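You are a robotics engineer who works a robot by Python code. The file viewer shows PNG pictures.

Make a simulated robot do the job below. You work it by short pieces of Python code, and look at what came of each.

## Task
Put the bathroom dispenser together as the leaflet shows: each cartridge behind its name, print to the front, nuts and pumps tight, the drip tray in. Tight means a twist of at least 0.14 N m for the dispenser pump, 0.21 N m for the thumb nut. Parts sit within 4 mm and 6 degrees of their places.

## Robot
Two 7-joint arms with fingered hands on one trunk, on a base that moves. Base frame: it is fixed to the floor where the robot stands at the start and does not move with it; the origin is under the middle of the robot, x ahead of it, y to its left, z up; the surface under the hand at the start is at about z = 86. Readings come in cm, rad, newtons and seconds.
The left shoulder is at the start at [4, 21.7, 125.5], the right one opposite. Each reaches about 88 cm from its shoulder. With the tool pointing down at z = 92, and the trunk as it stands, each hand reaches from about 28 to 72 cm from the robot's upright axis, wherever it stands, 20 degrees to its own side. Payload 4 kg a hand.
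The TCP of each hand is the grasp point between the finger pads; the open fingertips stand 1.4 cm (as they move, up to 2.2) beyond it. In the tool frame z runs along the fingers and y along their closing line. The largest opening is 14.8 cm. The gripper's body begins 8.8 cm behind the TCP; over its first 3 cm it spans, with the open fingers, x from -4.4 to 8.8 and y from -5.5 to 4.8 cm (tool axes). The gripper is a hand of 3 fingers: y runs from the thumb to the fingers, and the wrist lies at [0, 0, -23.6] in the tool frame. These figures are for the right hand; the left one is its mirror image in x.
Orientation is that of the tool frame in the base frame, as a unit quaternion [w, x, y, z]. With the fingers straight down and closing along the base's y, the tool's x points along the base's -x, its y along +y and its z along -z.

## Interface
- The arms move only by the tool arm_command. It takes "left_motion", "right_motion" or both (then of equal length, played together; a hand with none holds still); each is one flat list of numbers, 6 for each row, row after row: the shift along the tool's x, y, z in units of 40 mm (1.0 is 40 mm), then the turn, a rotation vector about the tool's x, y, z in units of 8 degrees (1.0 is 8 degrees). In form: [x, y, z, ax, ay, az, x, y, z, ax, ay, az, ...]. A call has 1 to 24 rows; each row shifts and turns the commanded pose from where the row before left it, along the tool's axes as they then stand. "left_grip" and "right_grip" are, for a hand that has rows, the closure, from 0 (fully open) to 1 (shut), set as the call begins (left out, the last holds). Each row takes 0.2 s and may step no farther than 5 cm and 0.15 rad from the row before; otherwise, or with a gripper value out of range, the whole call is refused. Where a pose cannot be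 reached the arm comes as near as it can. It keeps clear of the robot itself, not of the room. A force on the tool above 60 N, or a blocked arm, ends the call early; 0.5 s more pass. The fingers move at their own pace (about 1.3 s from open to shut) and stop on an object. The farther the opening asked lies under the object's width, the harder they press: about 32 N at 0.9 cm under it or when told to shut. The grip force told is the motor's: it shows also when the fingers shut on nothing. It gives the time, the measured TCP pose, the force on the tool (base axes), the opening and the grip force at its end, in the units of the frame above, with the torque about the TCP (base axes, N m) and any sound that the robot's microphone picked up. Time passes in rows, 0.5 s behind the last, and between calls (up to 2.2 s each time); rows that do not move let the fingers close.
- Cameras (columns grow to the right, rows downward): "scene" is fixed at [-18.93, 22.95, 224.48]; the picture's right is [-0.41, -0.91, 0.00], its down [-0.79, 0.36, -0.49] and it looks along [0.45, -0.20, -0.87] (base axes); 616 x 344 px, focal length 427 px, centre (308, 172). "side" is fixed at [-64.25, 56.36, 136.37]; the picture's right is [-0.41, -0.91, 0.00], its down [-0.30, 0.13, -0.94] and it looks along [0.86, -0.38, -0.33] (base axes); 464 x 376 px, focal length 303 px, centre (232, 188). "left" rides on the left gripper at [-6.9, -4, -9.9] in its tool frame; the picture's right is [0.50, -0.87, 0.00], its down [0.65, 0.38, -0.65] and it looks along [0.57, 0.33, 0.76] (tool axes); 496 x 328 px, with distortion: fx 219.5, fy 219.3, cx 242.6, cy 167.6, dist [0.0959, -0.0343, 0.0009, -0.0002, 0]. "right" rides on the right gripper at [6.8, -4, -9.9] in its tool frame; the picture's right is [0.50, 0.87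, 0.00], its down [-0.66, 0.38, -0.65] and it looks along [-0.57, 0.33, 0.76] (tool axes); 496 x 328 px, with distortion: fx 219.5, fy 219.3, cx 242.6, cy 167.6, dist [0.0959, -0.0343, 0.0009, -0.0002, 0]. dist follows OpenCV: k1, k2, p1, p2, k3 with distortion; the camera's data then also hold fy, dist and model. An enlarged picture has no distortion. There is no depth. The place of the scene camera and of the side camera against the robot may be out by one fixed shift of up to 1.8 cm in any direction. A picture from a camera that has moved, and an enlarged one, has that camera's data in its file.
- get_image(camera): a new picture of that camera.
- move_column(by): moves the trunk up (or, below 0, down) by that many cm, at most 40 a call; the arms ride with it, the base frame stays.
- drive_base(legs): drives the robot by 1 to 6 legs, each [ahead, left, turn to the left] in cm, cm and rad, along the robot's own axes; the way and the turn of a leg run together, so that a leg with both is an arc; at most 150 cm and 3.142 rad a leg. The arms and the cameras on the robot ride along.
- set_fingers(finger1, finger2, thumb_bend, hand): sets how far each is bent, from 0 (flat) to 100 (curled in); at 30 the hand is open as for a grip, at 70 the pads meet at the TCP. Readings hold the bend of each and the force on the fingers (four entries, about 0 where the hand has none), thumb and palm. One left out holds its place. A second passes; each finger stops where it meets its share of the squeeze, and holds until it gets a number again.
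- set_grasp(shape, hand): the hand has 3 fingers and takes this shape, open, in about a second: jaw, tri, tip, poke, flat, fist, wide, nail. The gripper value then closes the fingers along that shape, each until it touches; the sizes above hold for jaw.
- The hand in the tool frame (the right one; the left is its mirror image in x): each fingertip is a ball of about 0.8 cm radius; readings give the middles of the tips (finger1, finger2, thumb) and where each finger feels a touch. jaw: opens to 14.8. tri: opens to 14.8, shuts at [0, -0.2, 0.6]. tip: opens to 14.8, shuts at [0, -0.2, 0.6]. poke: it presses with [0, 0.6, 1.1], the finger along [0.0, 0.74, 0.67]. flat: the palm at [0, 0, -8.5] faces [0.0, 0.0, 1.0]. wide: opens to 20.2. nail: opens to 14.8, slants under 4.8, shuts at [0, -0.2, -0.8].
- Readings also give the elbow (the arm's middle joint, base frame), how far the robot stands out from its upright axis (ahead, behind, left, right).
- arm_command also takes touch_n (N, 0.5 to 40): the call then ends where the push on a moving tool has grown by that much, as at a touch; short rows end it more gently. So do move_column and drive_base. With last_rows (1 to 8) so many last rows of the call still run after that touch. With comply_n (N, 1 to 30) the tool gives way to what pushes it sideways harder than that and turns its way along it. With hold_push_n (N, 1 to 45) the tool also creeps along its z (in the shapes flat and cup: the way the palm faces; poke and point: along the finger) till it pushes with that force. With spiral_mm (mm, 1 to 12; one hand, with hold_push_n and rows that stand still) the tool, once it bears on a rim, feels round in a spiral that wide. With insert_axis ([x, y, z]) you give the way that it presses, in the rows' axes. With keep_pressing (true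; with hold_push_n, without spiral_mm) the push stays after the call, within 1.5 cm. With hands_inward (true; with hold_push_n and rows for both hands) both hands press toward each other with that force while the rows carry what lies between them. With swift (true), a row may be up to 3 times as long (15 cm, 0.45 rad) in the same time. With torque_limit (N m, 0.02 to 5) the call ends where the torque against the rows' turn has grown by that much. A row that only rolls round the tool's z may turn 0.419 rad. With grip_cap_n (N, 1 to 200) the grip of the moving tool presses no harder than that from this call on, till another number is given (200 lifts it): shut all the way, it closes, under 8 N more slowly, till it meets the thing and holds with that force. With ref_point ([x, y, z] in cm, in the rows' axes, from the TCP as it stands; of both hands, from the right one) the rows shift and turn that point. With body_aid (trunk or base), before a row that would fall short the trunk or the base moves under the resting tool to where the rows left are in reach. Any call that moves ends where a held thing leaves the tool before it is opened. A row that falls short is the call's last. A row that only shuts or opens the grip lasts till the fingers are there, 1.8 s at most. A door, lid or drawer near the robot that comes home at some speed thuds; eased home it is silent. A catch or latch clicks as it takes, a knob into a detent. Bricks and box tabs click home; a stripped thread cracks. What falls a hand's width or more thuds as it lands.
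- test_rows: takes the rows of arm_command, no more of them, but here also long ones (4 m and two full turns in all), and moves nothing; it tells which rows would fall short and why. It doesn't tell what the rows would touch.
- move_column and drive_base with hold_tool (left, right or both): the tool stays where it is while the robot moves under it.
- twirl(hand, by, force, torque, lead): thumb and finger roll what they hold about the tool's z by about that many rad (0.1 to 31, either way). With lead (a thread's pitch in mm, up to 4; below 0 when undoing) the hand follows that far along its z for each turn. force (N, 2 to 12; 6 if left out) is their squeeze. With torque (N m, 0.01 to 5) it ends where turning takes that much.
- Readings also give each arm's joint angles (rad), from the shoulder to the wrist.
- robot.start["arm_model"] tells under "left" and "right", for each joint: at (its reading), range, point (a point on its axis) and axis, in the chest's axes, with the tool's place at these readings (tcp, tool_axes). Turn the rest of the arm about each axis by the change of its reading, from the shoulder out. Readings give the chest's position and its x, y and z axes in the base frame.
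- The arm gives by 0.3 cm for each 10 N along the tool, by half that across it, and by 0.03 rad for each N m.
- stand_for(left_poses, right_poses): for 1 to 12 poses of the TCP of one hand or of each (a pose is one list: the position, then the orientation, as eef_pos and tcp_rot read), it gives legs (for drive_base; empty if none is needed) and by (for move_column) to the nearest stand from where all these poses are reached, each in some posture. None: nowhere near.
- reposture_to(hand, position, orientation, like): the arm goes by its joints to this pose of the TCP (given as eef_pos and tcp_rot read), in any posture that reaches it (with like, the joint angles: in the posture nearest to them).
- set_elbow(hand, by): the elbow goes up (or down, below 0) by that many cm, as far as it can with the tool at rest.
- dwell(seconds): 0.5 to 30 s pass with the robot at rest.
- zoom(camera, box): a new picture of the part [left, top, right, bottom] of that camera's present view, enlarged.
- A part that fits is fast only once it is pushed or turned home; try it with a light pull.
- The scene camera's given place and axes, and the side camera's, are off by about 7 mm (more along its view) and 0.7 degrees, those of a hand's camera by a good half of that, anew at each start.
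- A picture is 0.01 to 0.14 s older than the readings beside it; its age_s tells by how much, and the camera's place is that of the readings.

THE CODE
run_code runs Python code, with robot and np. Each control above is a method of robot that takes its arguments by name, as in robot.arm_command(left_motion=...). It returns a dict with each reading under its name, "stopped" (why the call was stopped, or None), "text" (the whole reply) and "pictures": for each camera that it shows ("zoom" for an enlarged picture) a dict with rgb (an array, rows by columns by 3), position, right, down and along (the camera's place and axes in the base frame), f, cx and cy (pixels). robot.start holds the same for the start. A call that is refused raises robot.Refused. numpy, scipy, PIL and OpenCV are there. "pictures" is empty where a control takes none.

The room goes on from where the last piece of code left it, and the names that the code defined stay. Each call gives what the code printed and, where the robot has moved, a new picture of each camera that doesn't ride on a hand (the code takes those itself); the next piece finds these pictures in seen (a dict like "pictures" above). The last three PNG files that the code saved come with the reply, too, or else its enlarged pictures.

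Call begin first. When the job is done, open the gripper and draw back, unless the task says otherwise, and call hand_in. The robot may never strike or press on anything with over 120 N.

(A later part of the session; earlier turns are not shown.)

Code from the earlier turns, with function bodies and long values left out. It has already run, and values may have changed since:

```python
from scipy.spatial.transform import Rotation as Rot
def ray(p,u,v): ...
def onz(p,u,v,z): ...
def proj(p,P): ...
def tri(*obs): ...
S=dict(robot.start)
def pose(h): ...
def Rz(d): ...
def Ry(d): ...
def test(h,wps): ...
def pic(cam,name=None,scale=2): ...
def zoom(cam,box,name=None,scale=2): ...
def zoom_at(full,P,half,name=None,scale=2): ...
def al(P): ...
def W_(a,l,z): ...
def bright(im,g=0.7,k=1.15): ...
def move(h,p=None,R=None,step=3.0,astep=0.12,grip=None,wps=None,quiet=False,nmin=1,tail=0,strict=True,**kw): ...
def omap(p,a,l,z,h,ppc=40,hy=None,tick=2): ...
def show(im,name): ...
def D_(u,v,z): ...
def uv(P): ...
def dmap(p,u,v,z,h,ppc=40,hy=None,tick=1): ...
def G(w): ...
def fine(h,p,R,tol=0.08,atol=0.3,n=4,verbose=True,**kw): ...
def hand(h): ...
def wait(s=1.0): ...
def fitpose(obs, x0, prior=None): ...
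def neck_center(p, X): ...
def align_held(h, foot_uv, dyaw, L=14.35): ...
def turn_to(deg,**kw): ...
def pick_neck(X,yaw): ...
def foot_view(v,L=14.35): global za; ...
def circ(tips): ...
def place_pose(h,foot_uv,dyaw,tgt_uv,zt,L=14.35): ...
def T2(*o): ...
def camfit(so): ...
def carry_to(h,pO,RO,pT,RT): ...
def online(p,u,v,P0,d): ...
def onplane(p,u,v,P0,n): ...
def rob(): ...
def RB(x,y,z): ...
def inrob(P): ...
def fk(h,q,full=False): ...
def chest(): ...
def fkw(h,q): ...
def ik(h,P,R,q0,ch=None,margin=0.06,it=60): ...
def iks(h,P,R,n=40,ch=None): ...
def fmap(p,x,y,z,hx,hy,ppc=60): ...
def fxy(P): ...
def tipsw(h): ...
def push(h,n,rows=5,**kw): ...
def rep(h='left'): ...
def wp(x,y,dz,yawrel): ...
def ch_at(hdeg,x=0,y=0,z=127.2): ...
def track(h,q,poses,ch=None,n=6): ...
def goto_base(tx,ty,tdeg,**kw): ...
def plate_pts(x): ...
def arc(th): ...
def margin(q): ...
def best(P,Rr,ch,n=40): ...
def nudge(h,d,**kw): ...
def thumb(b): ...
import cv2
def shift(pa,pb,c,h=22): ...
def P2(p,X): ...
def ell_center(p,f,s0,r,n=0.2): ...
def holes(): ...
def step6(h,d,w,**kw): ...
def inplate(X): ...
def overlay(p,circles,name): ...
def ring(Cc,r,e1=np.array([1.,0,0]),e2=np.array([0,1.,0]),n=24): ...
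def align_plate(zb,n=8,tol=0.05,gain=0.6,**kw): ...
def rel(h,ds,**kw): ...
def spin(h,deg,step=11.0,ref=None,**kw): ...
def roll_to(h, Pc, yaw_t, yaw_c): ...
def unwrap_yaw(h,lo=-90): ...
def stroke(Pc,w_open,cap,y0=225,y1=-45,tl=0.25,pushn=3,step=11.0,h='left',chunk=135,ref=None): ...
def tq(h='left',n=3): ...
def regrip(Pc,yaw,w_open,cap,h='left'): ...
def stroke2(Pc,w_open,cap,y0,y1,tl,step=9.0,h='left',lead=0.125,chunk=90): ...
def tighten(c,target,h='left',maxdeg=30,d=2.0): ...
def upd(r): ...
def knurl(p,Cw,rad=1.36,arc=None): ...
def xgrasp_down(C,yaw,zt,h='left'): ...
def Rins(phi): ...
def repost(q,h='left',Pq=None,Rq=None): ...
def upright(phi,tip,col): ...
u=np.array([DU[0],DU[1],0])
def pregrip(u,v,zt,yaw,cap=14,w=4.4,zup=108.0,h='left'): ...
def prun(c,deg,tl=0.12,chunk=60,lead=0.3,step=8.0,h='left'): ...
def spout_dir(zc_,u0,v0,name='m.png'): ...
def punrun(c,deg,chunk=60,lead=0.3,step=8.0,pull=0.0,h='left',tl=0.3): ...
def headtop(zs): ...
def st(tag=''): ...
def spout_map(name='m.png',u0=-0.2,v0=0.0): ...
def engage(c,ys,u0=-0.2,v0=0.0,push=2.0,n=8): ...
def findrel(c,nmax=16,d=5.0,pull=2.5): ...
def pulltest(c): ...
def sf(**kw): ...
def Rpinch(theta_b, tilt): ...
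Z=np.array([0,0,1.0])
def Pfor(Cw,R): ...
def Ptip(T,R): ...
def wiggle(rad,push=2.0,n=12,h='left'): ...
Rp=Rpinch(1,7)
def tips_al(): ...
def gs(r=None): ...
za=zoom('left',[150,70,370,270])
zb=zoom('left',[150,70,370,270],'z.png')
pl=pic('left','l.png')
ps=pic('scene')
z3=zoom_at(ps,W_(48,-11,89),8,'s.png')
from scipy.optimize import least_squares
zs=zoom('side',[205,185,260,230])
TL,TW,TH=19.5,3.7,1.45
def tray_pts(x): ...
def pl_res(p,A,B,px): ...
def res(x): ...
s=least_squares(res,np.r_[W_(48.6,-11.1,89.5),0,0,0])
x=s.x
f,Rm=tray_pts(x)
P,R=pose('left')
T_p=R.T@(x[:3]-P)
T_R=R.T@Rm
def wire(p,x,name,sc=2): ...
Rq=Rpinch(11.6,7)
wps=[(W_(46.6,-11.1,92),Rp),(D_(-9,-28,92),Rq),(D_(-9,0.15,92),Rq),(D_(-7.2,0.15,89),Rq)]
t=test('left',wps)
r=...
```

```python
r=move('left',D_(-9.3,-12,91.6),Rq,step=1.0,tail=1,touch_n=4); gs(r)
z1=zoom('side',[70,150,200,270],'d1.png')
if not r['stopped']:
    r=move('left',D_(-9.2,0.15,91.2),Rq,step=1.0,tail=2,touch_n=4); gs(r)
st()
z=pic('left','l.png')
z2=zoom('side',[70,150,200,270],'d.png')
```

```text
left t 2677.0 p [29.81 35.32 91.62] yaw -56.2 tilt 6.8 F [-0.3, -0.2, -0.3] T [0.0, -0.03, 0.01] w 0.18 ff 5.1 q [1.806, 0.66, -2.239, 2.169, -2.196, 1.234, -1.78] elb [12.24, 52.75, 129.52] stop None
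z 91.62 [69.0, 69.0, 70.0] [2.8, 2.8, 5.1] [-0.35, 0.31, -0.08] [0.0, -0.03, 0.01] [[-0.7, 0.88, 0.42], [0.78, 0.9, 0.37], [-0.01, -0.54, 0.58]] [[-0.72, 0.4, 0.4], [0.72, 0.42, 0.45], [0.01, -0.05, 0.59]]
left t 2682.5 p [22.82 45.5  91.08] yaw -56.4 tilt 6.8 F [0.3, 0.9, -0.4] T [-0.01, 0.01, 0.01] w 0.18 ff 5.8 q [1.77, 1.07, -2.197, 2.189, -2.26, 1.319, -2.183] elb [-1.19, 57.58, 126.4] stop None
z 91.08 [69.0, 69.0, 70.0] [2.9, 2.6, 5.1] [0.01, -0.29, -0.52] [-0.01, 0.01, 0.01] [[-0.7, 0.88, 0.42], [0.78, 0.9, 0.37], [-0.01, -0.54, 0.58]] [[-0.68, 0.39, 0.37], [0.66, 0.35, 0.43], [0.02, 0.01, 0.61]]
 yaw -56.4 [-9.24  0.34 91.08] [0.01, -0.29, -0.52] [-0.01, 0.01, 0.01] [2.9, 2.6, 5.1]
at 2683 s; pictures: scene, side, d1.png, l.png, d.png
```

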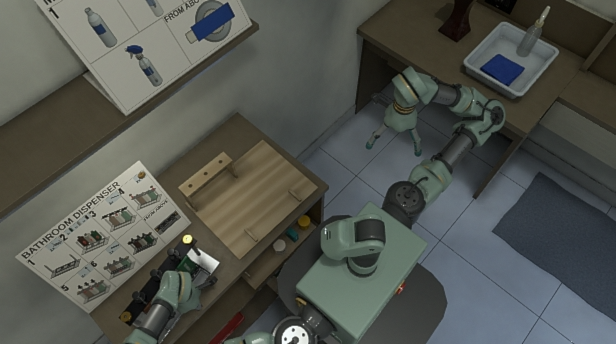

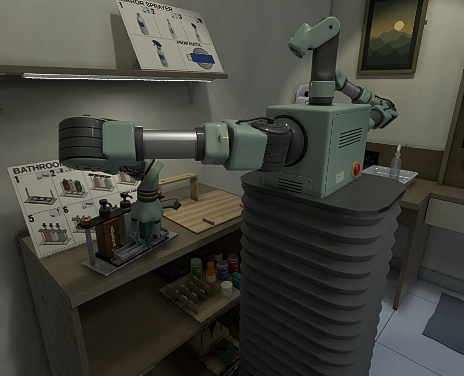

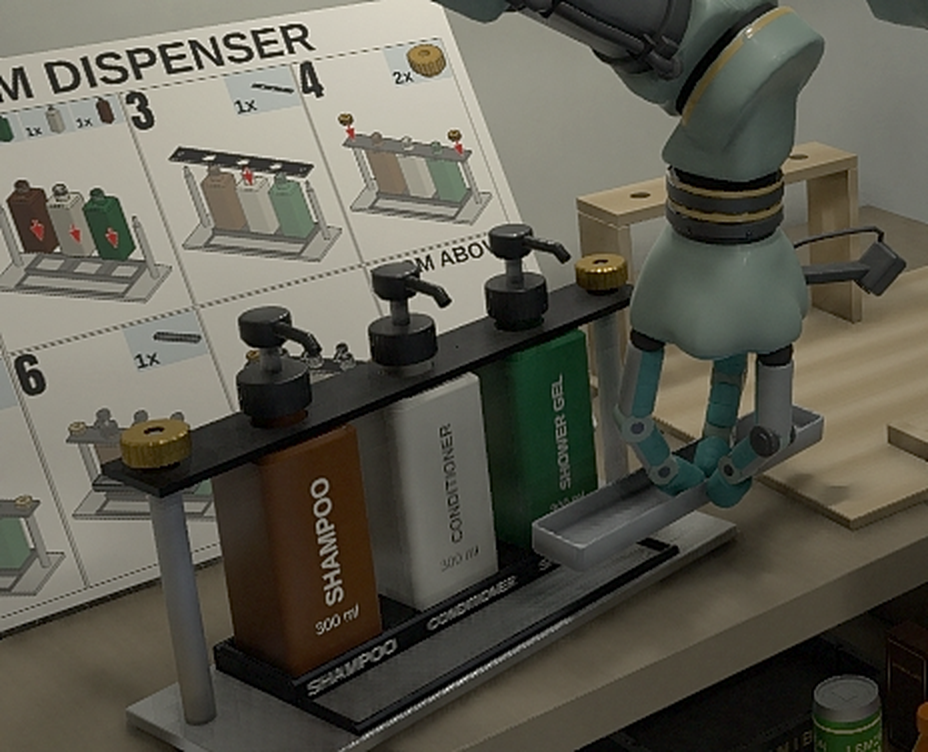

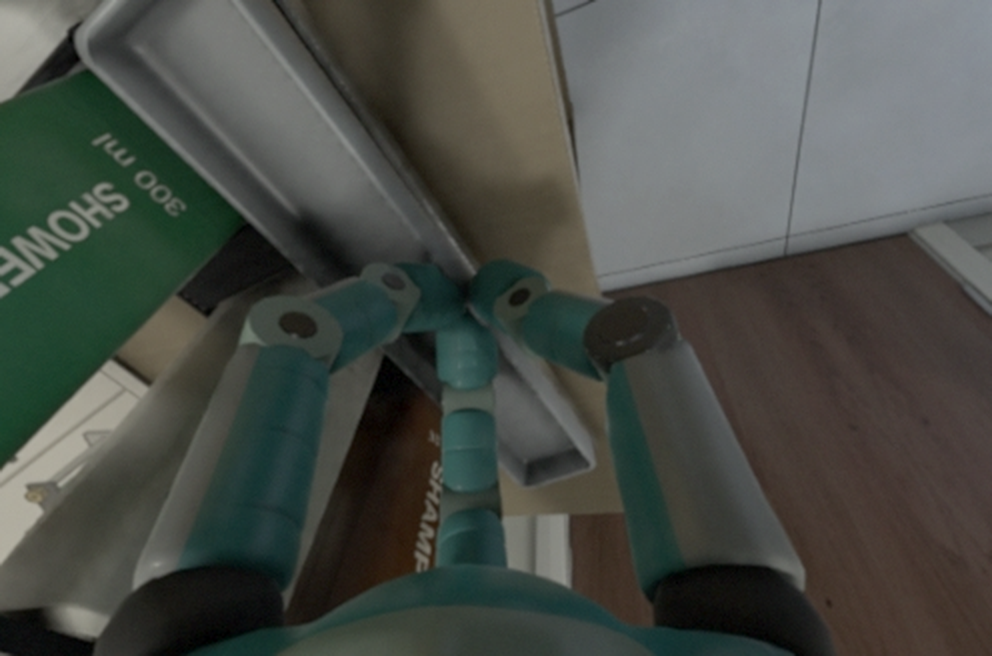

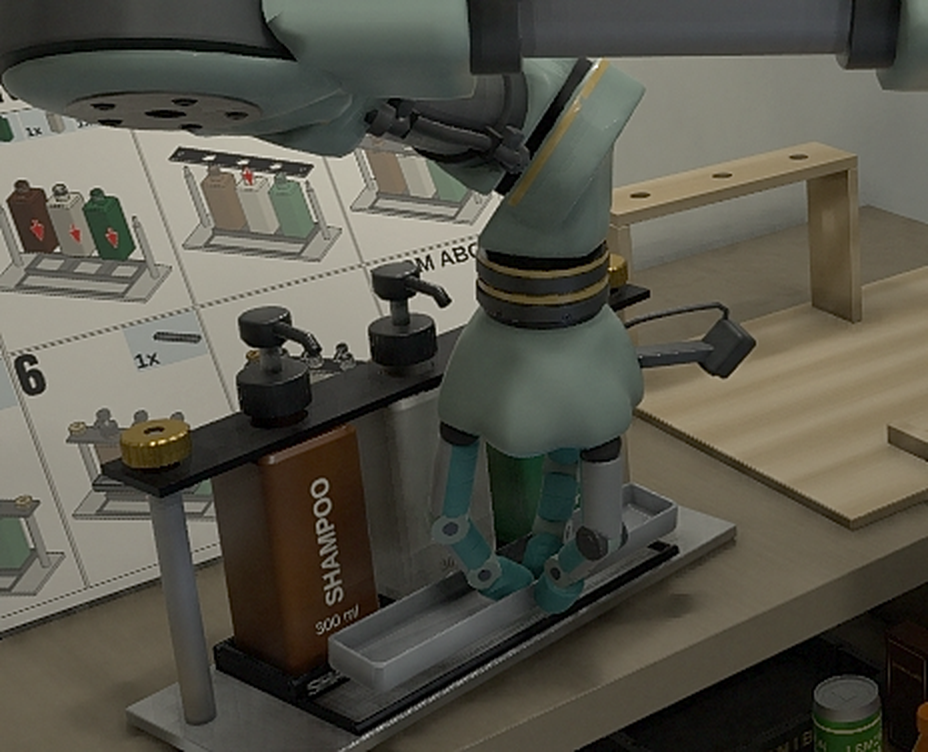

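```python
r=move('left',D_(-7.9,0.15,89.8),Rq,step=0.4,tail=2,touch_n=3); gs(r)
fine('left',D_(-7.9,0.15,89.8),Rq,tol=0.1,n=2); st()
z=pic('left','l.png')
z2=zoom('side',[100,225,170,281],'d.png')
z3=zoom('left',[220,180,330,253],'z.png')
```

```text
left t 2684.1 p [23.9  46.15 89.81] yaw -56.3 tilt 6.8 F [-0.6, -0.7, -0.2] T [-0.01, 0.0, 0.0] w 0.18 ff 5.6 q [1.731, 1.045, -2.187, 2.129, -2.253, 1.278, -2.189] elb [-0.15, 57.42, 125.88] stop None
z 89.81 [69.0, 69.0, 70.0] [2.9, 2.6, 5.2] [0.26, 0.22, -0.38] [-0.01, 0.0, 0.0] [[-0.7, 0.88, 0.42], [0.78, 0.9, 0.37], [-0.01, -0.54, 0.58]] [[-0.65, 0.39, 0.36], [0.74, 0.39, 0.37], [0.02, 0.0, 0.59]]
fine 1 err [ 0.071 -0.078  0.1  ] ang 0.32 F [-0.5, 1.0, -0.6]
 yaw -56.2 [-7.89  0.05 89.9 ] [0.26, 0.22, -0.38] [0.0, 0.02, -0.02] [3.0, 2.7, 5.1]
at 2686 s; pictures: scene, side, l.png, d.png, z.png
```

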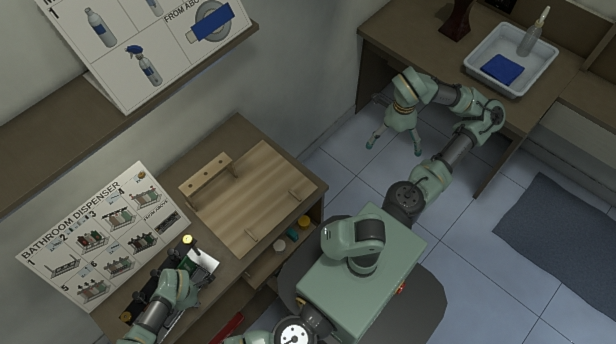

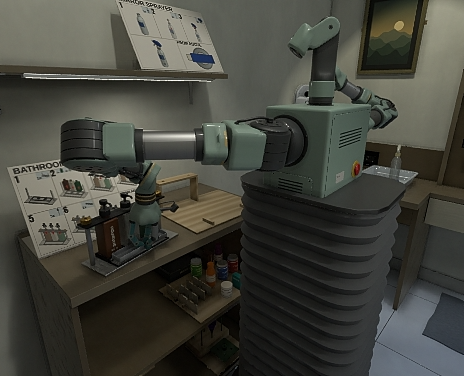

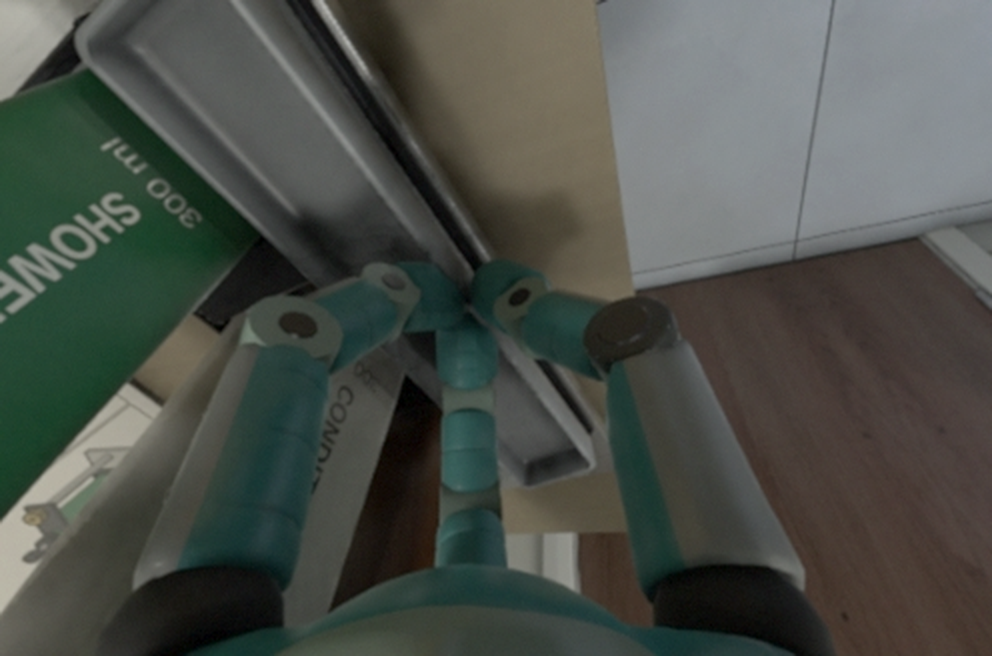

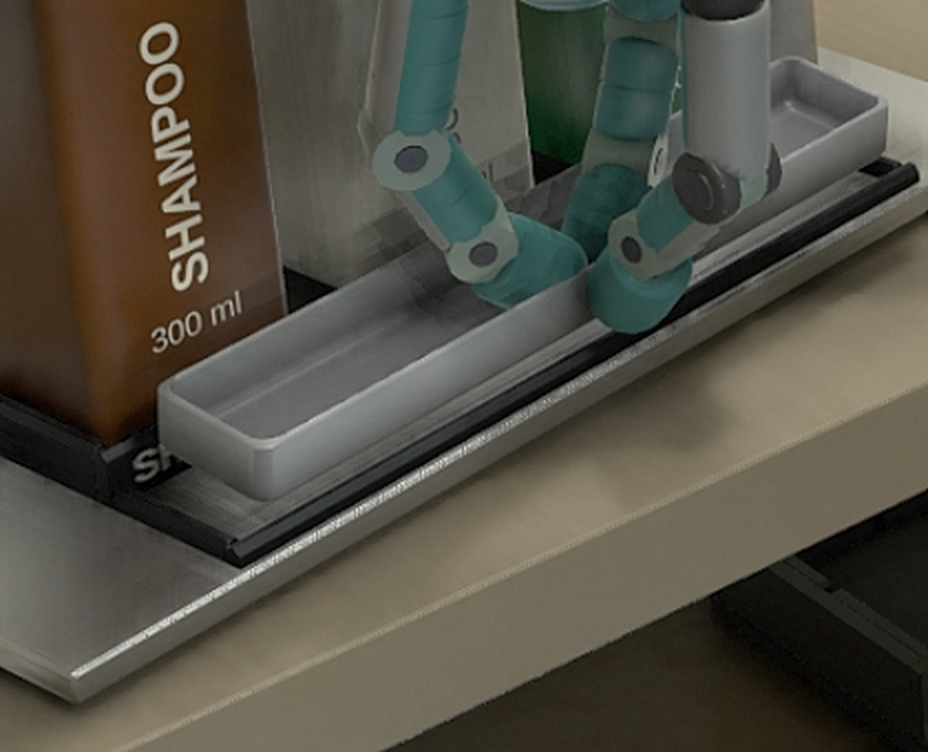

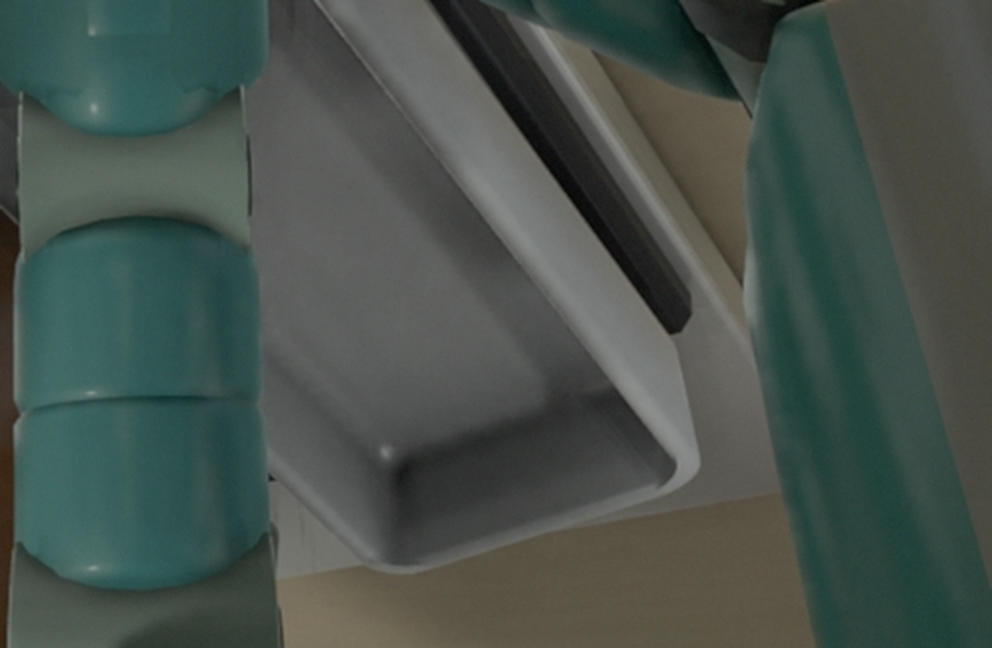

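```python
def T2(a,b): 
    X,e=tri((z2,a[0]/2,a[1]/2),(z3,b[0]/2,b[1]/2)); return np.round(uv(X),2),np.round(e,2)
print('tray FL bottom',T2((266,502),(680,342)))
print('tray FL top',T2((266,443),(704,474)))
print('tray BL top',T2((152,388),(385,582)))
print('rim FL top',T2((232,546),(680,335)))
print('rim FL bottom',T2((238,566),(692,312)))
for nm,px,zz in [('rim FL top',(232,546),87.35),('rim FR top',(917,166),87.35),('rim FL bot',(238,566),86.9),('rim FR bot',(918,180),86.9)]:
    print(nm,np.round(uv(onz(z2,px[0]/2,px[1]/2,zz)),2))
for zz in (87.9,88.05,88.2):
    print(zz,[np.round(uv(onz(z2,px[0]/2,px[1]/2,zz)),2) for px in [(266,502),(890,147),(152,447)]])
za=zoom('side',[100,250,135,278],'d.png'); zb2=zoom('side',[145,222,180,250],'d1.png'); zc=zoom('left',[0,0,150,99],'z.png')
```

```text
tray FL bottom (array([-7.83, 10.  , 88.02]), array([0.02, 0.02]))
tray FL top (array([-8.  ,  9.94, 89.57]), array([0.01, 0.01]))
tray BL top (array([-4.46, 10.17, 89.95]), array([0.04, 0.04]))
rim FL top (array([-7.57, 10.85, 87.31]), array([0.03, 0.03]))
rim FL bottom (array([-7.74, 10.92, 86.94]), array([0.09, 0.09]))
rim FL top [-7.68 10.9  87.35]
rim FR top [ -8.13 -10.18  87.35]
rim FL bot [-7.82 10.92 86.9 ]
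rim FR bot [ -8.07 -10.23  86.9 ]
87.9 [array([-7.63,  9.88, 87.9 ]), array([-7.56, -9.83, 87.9 ]), array([-3.59,  9.79, 87.9 ])]
88.05 [array([-7.84, 10.02, 88.05]), array([-7.77, -9.63, 88.05]), array([-3.81,  9.93, 88.05])]
88.2 [array([-8.05, 10.17, 88.2 ]), array([-7.97, -9.42, 88.2 ]), array([-4.03, 10.08, 88.2 ])]
at 2686 s; pictures: d.png, d1.png, z.png
```

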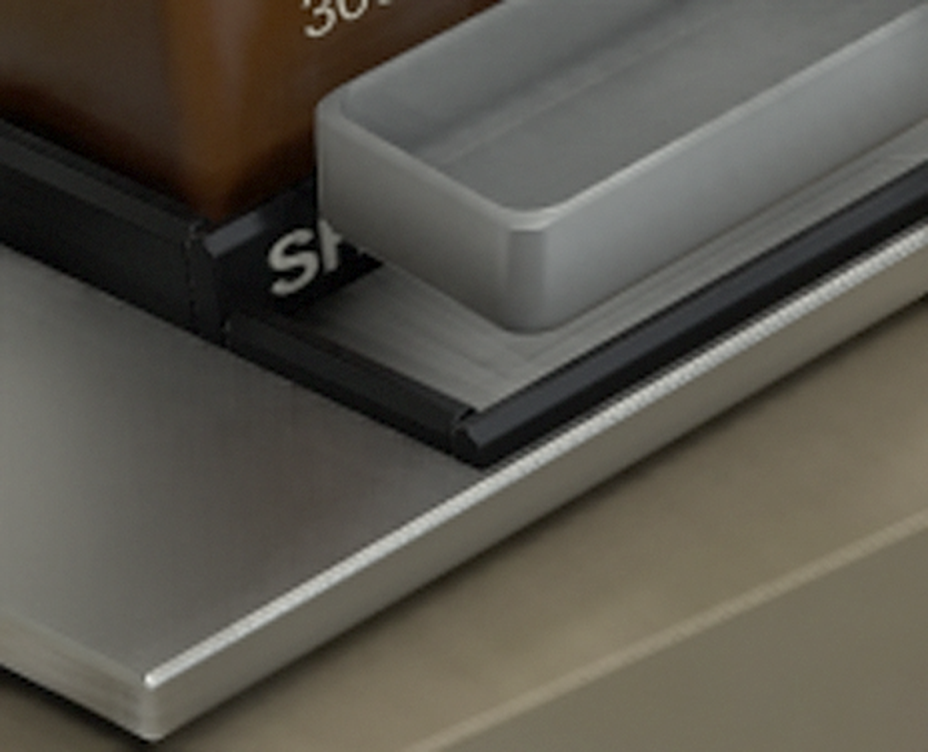

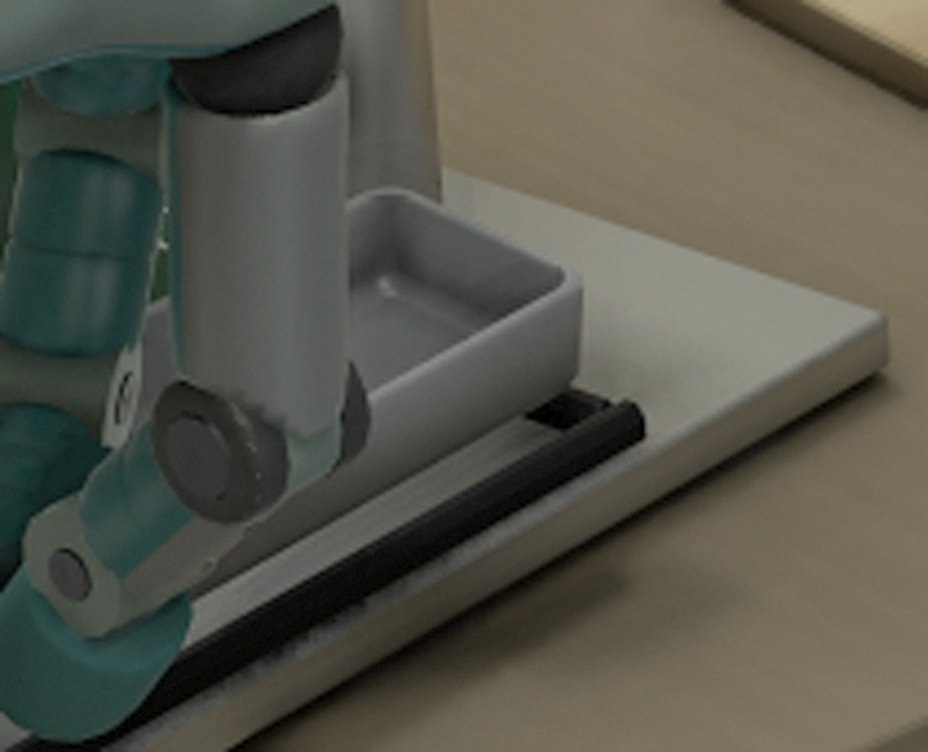

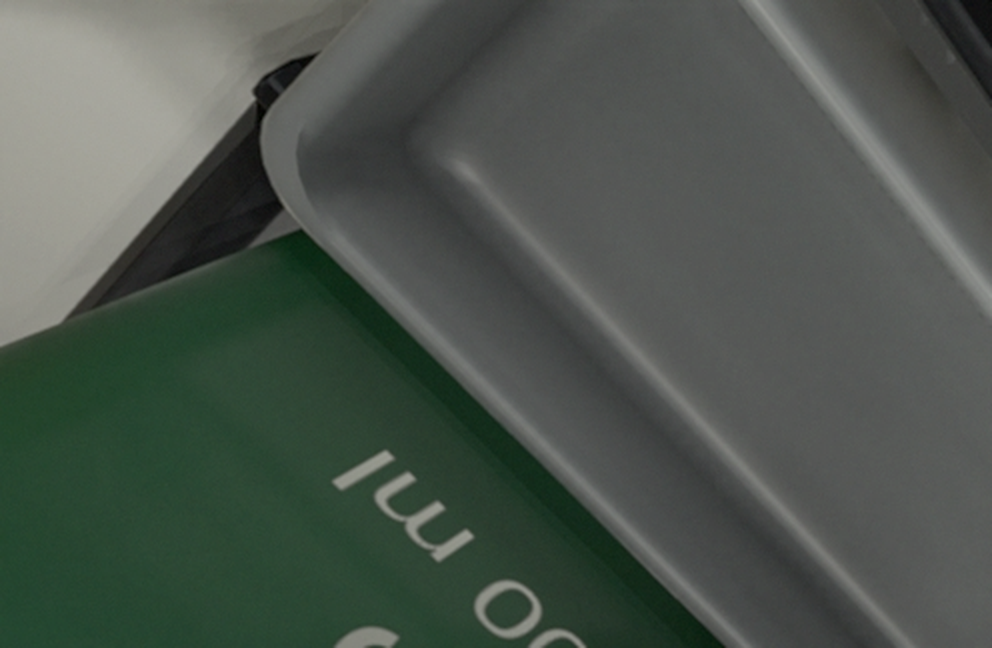

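```python
Rq2=Rpinch(10.7,4.5)
tg=D_(-7.33,0.2,89.6)
r=move('left',tg,Rq2,step=0.2,astep=0.015,tail=2,touch_n=3); gs(r)
fine('left',tg,Rq2,tol=0.08,n=3); st()
z2=zoom('side',[100,225,170,281],'d.png')
z3=zoom('left',[220,180,330,253],'z.png')
zc=zoom('left',[0,0,240,159],'l.png')
```

```text
left t 2686.9 p [24.43 46.51 89.42] yaw -57.1 tilt 4.8 F [0.0, 0.4, 0.3] T [0.02, -0.01, 0.0] w 0.18 ff 5.4 q [1.728, 1.025, -2.183, 2.072, -2.183, 1.272, -2.26] elb [0.8, 56.98, 125.83] stop None
z 89.42 [69.0, 69.0, 70.0] [3.0, 2.8, 5.1] [-0.08, 0.04, -0.38] [0.02, -0.01, 0.0] [[-0.7, 0.88, 0.42], [0.78, 0.9, 0.37], [-0.01, -0.54, 0.58]] [[-0.55, 0.41, 0.4], [0.65, 0.41, 0.35], [0.01, 0.0, 0.68]]
fine 2 err [-0.022 -0.01  -0.04 ] ang 0.25 F [-0.3, 0.3, -0.5]
 yaw -57.5 [-7.35  0.2  89.56] [-0.08, 0.04, -0.38] [0.02, 0.01, 0.02] [2.9, 2.7, 5.0]
at 2688 s; pictures: scene, side, d.png, z.png, l.png
```

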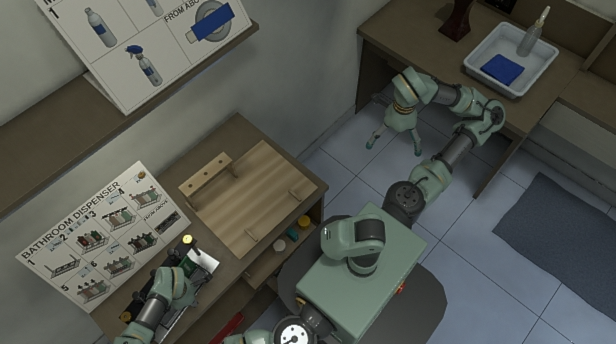

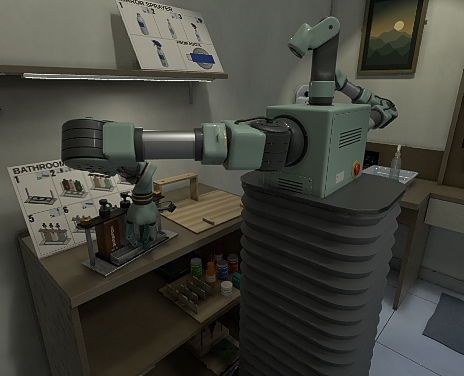

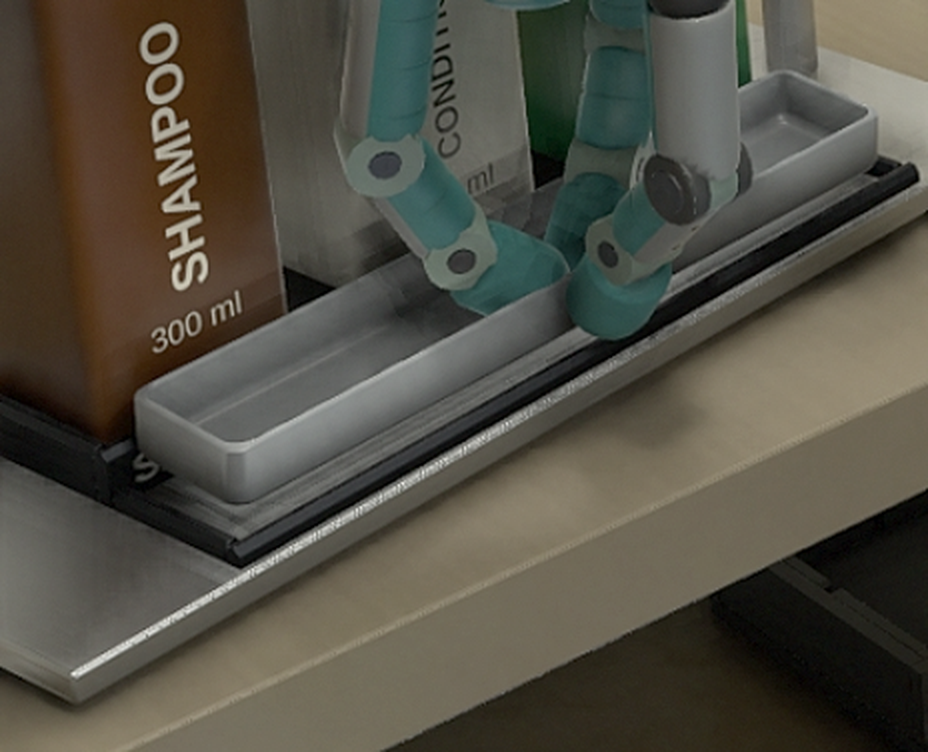

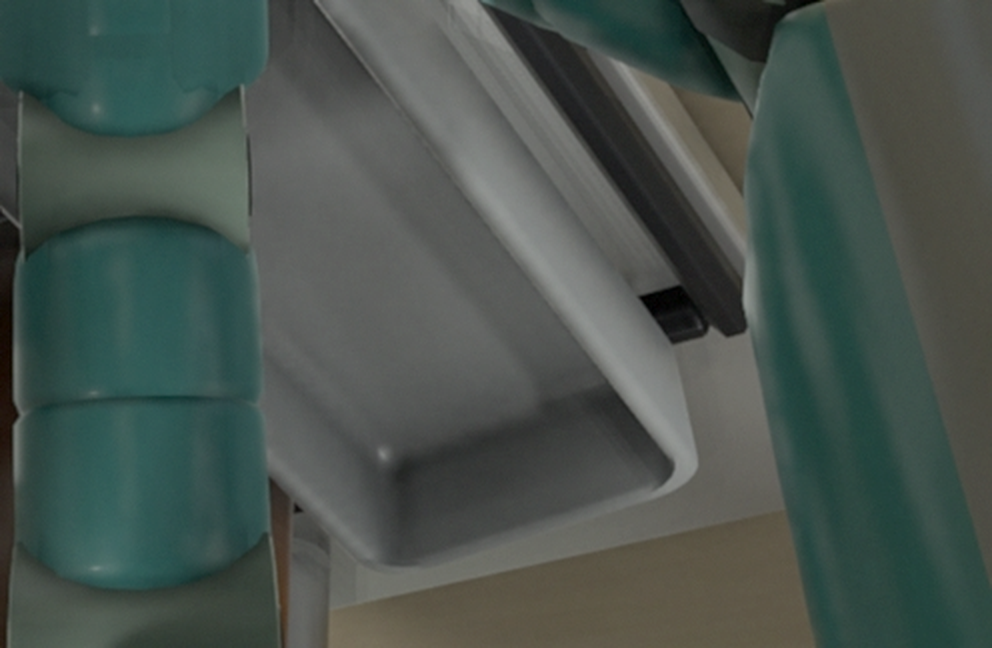

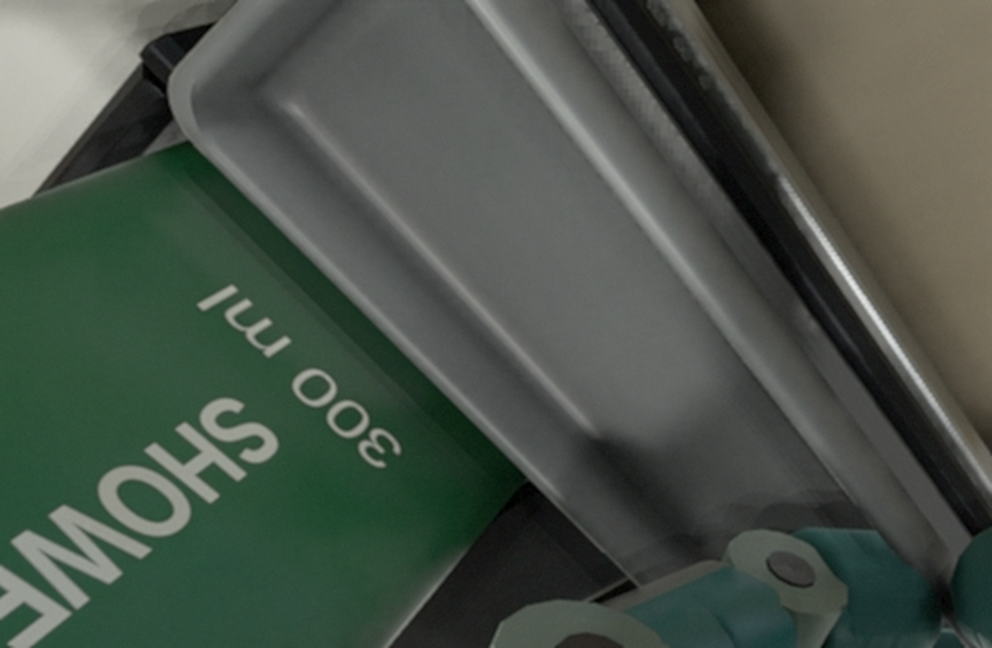

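```python
print('tray FL bottom',T2((238,507),(678,341)),'rim',T2((232,546),(728,338)))
for i in range(7):
    r=rel('left',[-0.13*Z]+[0*Z]*3); gs(r)
    if S['left_mean force'][2]>0.4: break
st()
z2=zoom('side',[100,225,170,281],'d.png')
z3=zoom('left',[220,180,330,253],'z.png')
zc=zoom('left',[0,0,240,159],'l.png')
```

```text
tray FL bottom (array([-7.04, 10.2 , 87.77]), array([0.03, 0.03])) rim (array([-7.44, 10.84, 87.34]), array([0.14, 0.14]))
rel None None
z 89.39 [69.0, 69.0, 70.0] [2.8, 2.6, 5.1] [0.16, 0.06, -0.18] [0.0, 0.02, 0.01] [[-0.7, 0.88, 0.42], [0.78, 0.9, 0.37], [-0.01, -0.54, 0.58]] [[-0.62, 0.36, 0.36], [0.68, 0.38, 0.34], [-0.01, 0.0, 0.63]]
rel None None
z 89.29 [69.0, 69.0, 70.0] [3.0, 2.7, 5.0] [0.03, -0.33, -0.59] [0.01, 0.0, 0.0] [[-0.7, 0.88, 0.42], [0.78, 0.9, 0.37], [-0.01, -0.54, 0.58]] [[-0.51, 0.4, 0.42], [0.79, 0.39, 0.37], [-0.01, -0.06, 0.54]]
rel None None
z 89.11 [69.0, 69.0, 70.0] [2.9, 2.7, 5.1] [-0.04, 0.14, -0.31] [0.03, -0.01, 0.03] [[-0.7, 0.88, 0.42], [0.78, 0.9, 0.37], [-0.01, -0.54, 0.58]] [[-0.55, 0.39, 0.39], [0.69, 0.45, 0.41], [-0.03, -0.04, 0.59]]
rel None None
z 89.06 [69.0, 69.0, 70.0] [2.9, 2.7, 5.1] [0.02, 0.29, -0.48] [0.0, 0.03, 0.01] [[-0.7, 0.88, 0.42], [0.78, 0.9, 0.37], [-0.01, -0.54, 0.58]] [[-0.56, 0.37, 0.4], [0.68, 0.4, 0.41], [0.01, 0.0, 0.59]]
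rel None None
z 88.92 [69.0, 69.0, 70.0] [3.0, 2.6, 5.1] [0.27, -0.01, -0.49] [-0.01, -0.02, -0.02] [[-0.7, 0.88, 0.42], [0.78, 0.9, 0.37], [-0.01, -0.54, 0.58]] [[-0.6, 0.35, 0.36], [0.67, 0.34, 0.36], [0.02, 0.02, 0.56]]
rel None None
z 88.90 [69.0, 69.0, 70.0] [3.1, 2.8, 6.1] [-0.22, -0.61, 0.16] [0.04, -0.01, 0.02] [[-0.7, 0.88, 0.42], [0.78, 0.9, 0.37], [-0.01, -0.54, 0.58]] [[-0.51, 0.36, 0.42], [0.67, 0.45, 0.34], [0.03, -0.1, 0.72]]
rel None None
z 88.87 [69.0, 69.0, 70.0] [3.4, 3.0, 7.5] [0.0, -0.55, 2.28] [0.0, 0.03, 0.05] [[-0.7, 0.88, 0.42], [0.78, 0.9, 0.37], [-0.01, -0.54, 0.58]] [[-0.54, 0.39, 0.4], [0.72, 0.43, 0.37], [-0.02, -0.14, 0.64]]
 yaw -57.5 [-7.27  0.11 88.87] [0.0, -0.55, 2.28] [0.0, 0.03, 0.05] [3.4, 3.0, 7.5]
at 2695 s; pictures: scene, side, d.png, z.png, l.png
```

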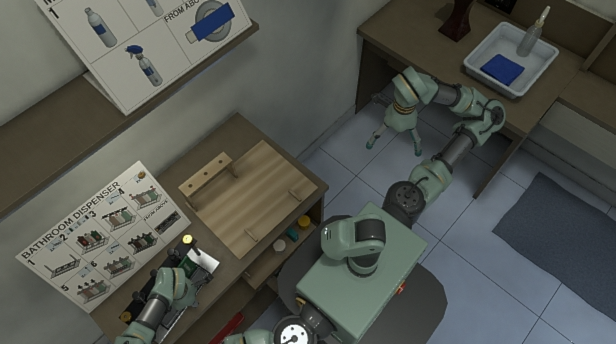

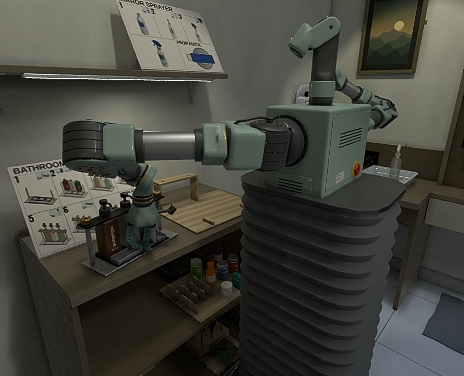

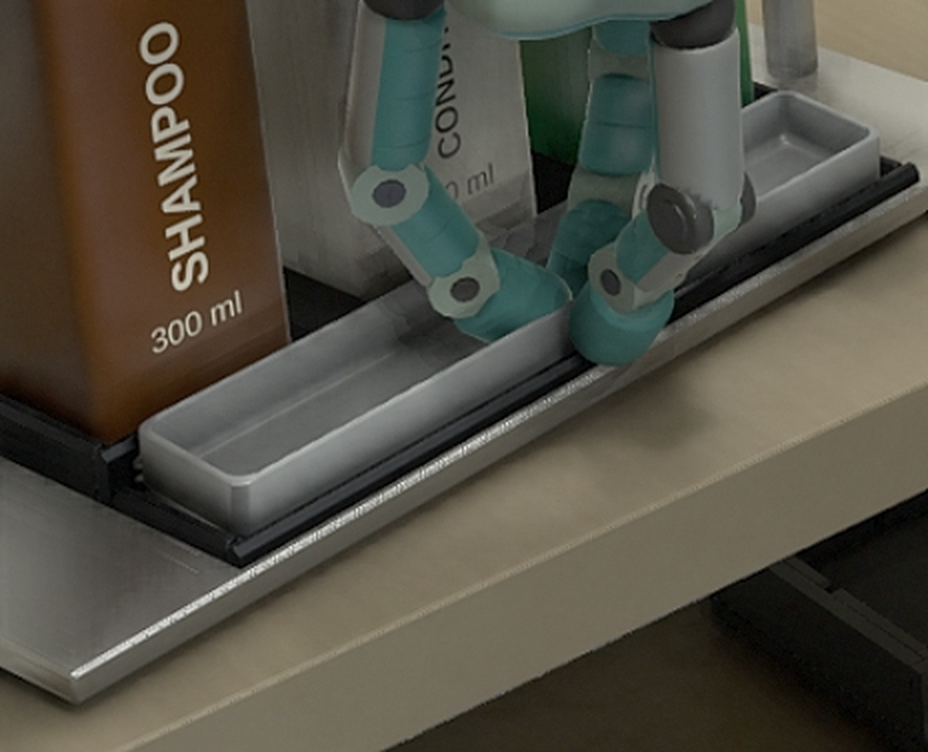

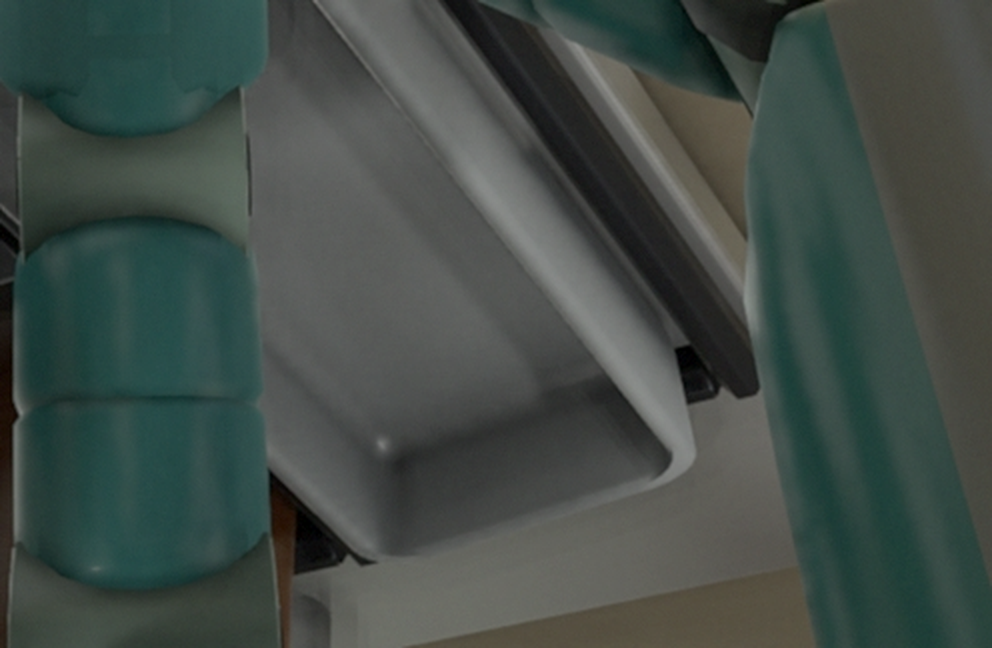

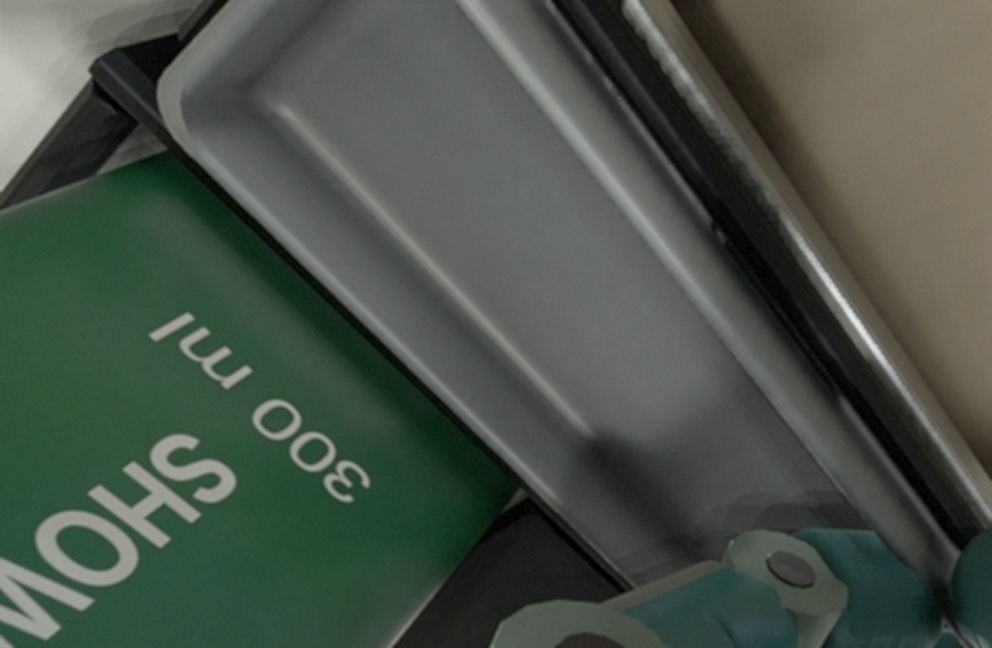

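```python
r=rel('left',[0.3*Z]+[0*Z]*3); gs(r)
r=sf(thumb_bend=68.5); print(r.get('heard'))
r=sf(thumb_bend=65); print(r.get('heard'))
z2=zoom('side',[100,225,170,281],'d.png')
z3=zoom('left',[220,180,330,253],'z.png')
zc=zoom('left',[0,0,240,159],'l.png')
```

```text
rel None None
z 88.93 [69.0, 69.0, 70.0] [3.0, 2.9, 5.4] [0.02, 0.15, -0.06] [-0.02, -0.02, -0.03] [[-0.7, 0.88, 0.42], [0.78, 0.9, 0.37], [-0.01, -0.54, 0.58]] [[-0.64, 0.4, 0.46], [0.66, 0.4, 0.45], [0.01, 0.05, 0.52]]
{'thumb_bend': 68.5} [69.0, 68.0, 69.0] [[-0.89, 0.81, 0.39], [1.11, 0.9, 0.4], [0.0, -1.05, 0.59]] [0.5, 0.1, 0.2] F [1.3, -0.4, -0.6] []
None
{'thumb_bend': 65} [67.0, 68.0, 65.0] [[-1.14, 0.88, 0.39], [1.27, 0.71, 0.34], [-0.04, -1.86, 0.67]] [0.0, 0.5, 0.0] F [0.3, -0.2, 0.0] []
None
at 2699 s; pictures: scene, side, d.png, z.png, l.png
```

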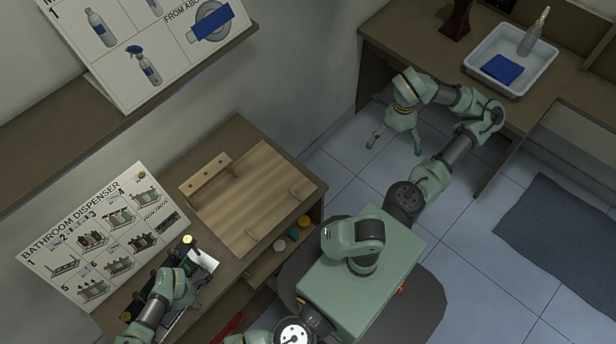

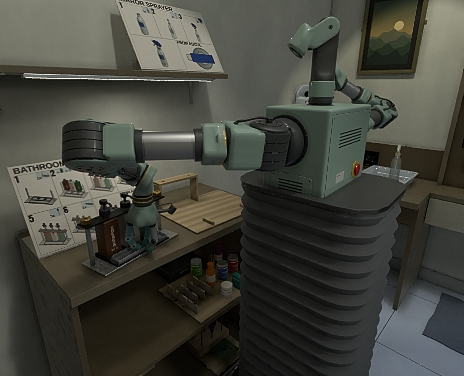

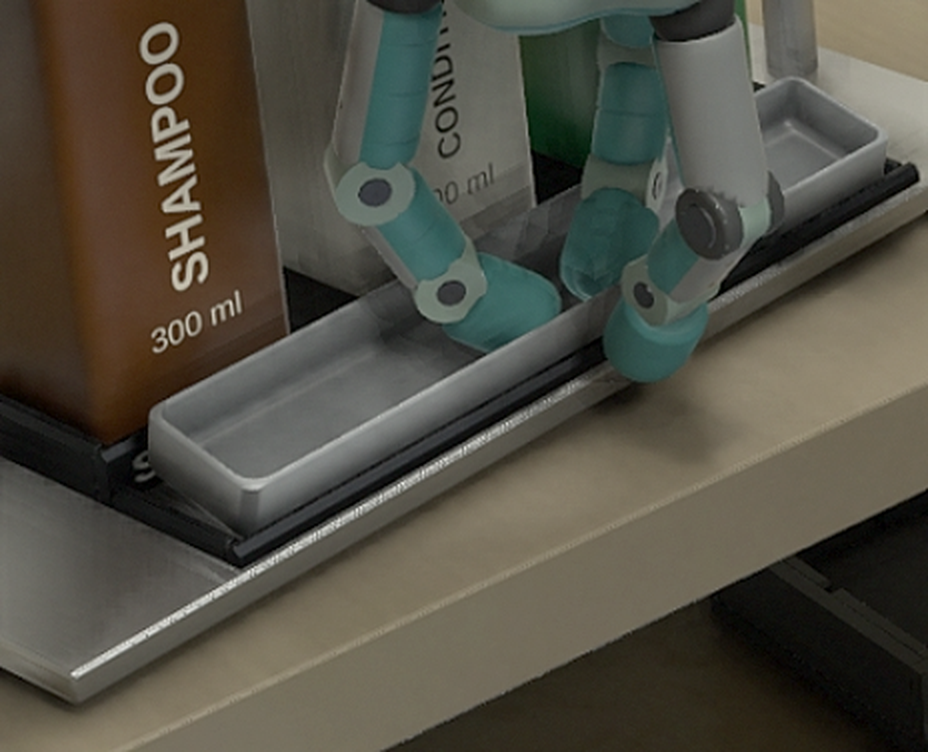

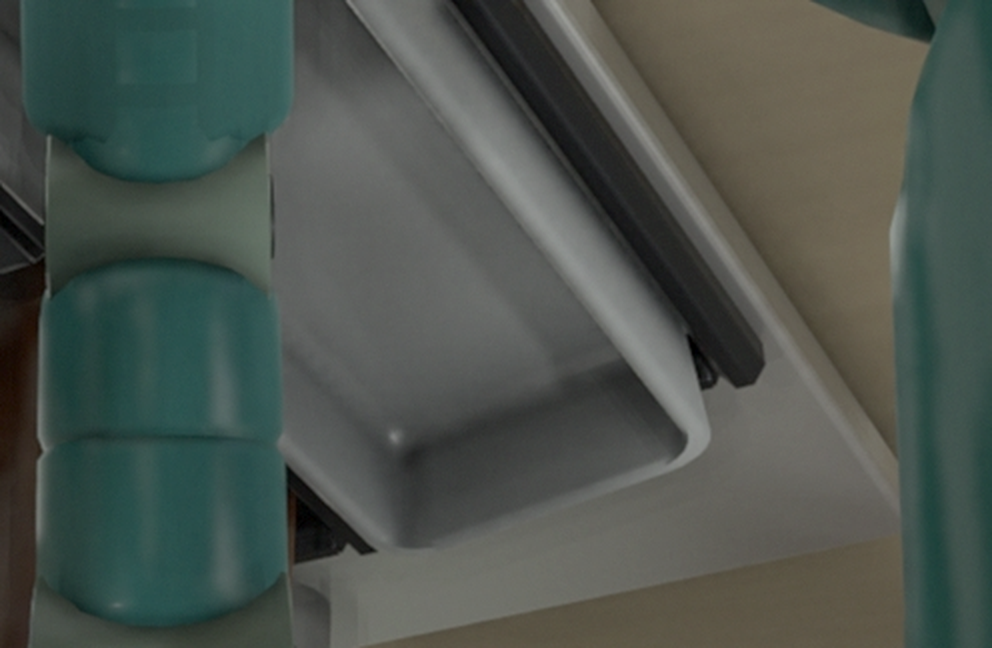

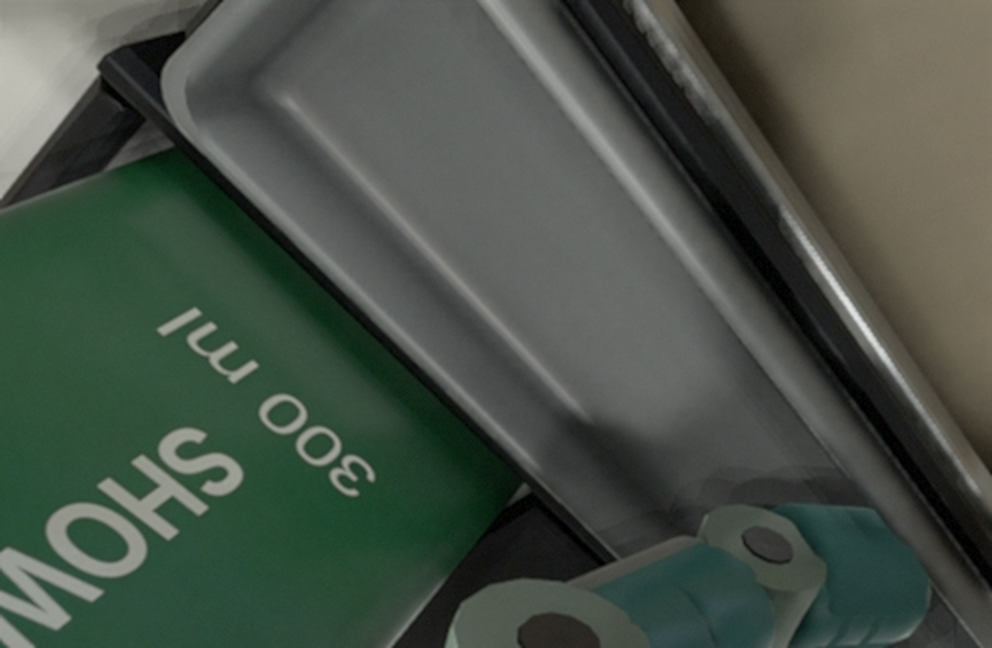

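```python
r=sf(finger1=63,finger2=63); print(r.get('heard'))
r=rel('left',[0.15*u]*2+[0*Z]*3); gs(r); st()
z2=zoom('side',[100,225,170,281],'d.png')
z3=zoom('left',[220,180,330,253],'z.png')
zc=zoom('left',[0,0,240,159],'l.png')
```

```text
{'finger1': 63, 'finger2': 63} [63.0, 63.0, 65.0] [[-1.8, 1.01, 0.51], [1.85, 1.14, 0.54], [-0.04, -1.86, 0.67]] [0.1, 0.0, 0.0] F [-0.3, 0.4, -0.1] []
None
rel None None
z 88.94 [63.0, 63.0, 65.0] [0.1, 0.1, 0.0] [-0.1, -0.09, 0.12] [-0.01, -0.03, 0.03] [[-1.8, 1.01, 0.51], [1.85, 1.14, 0.54], [-0.04, -1.86, 0.67]] None
 yaw -57.5 [-6.97  0.15 88.94] [-0.1, -0.09, 0.12] [-0.01, -0.03, 0.03] [0.1, 0.1, 0.0]
at 2701 s; pictures: scene, side, d.png, z.png, l.png
```

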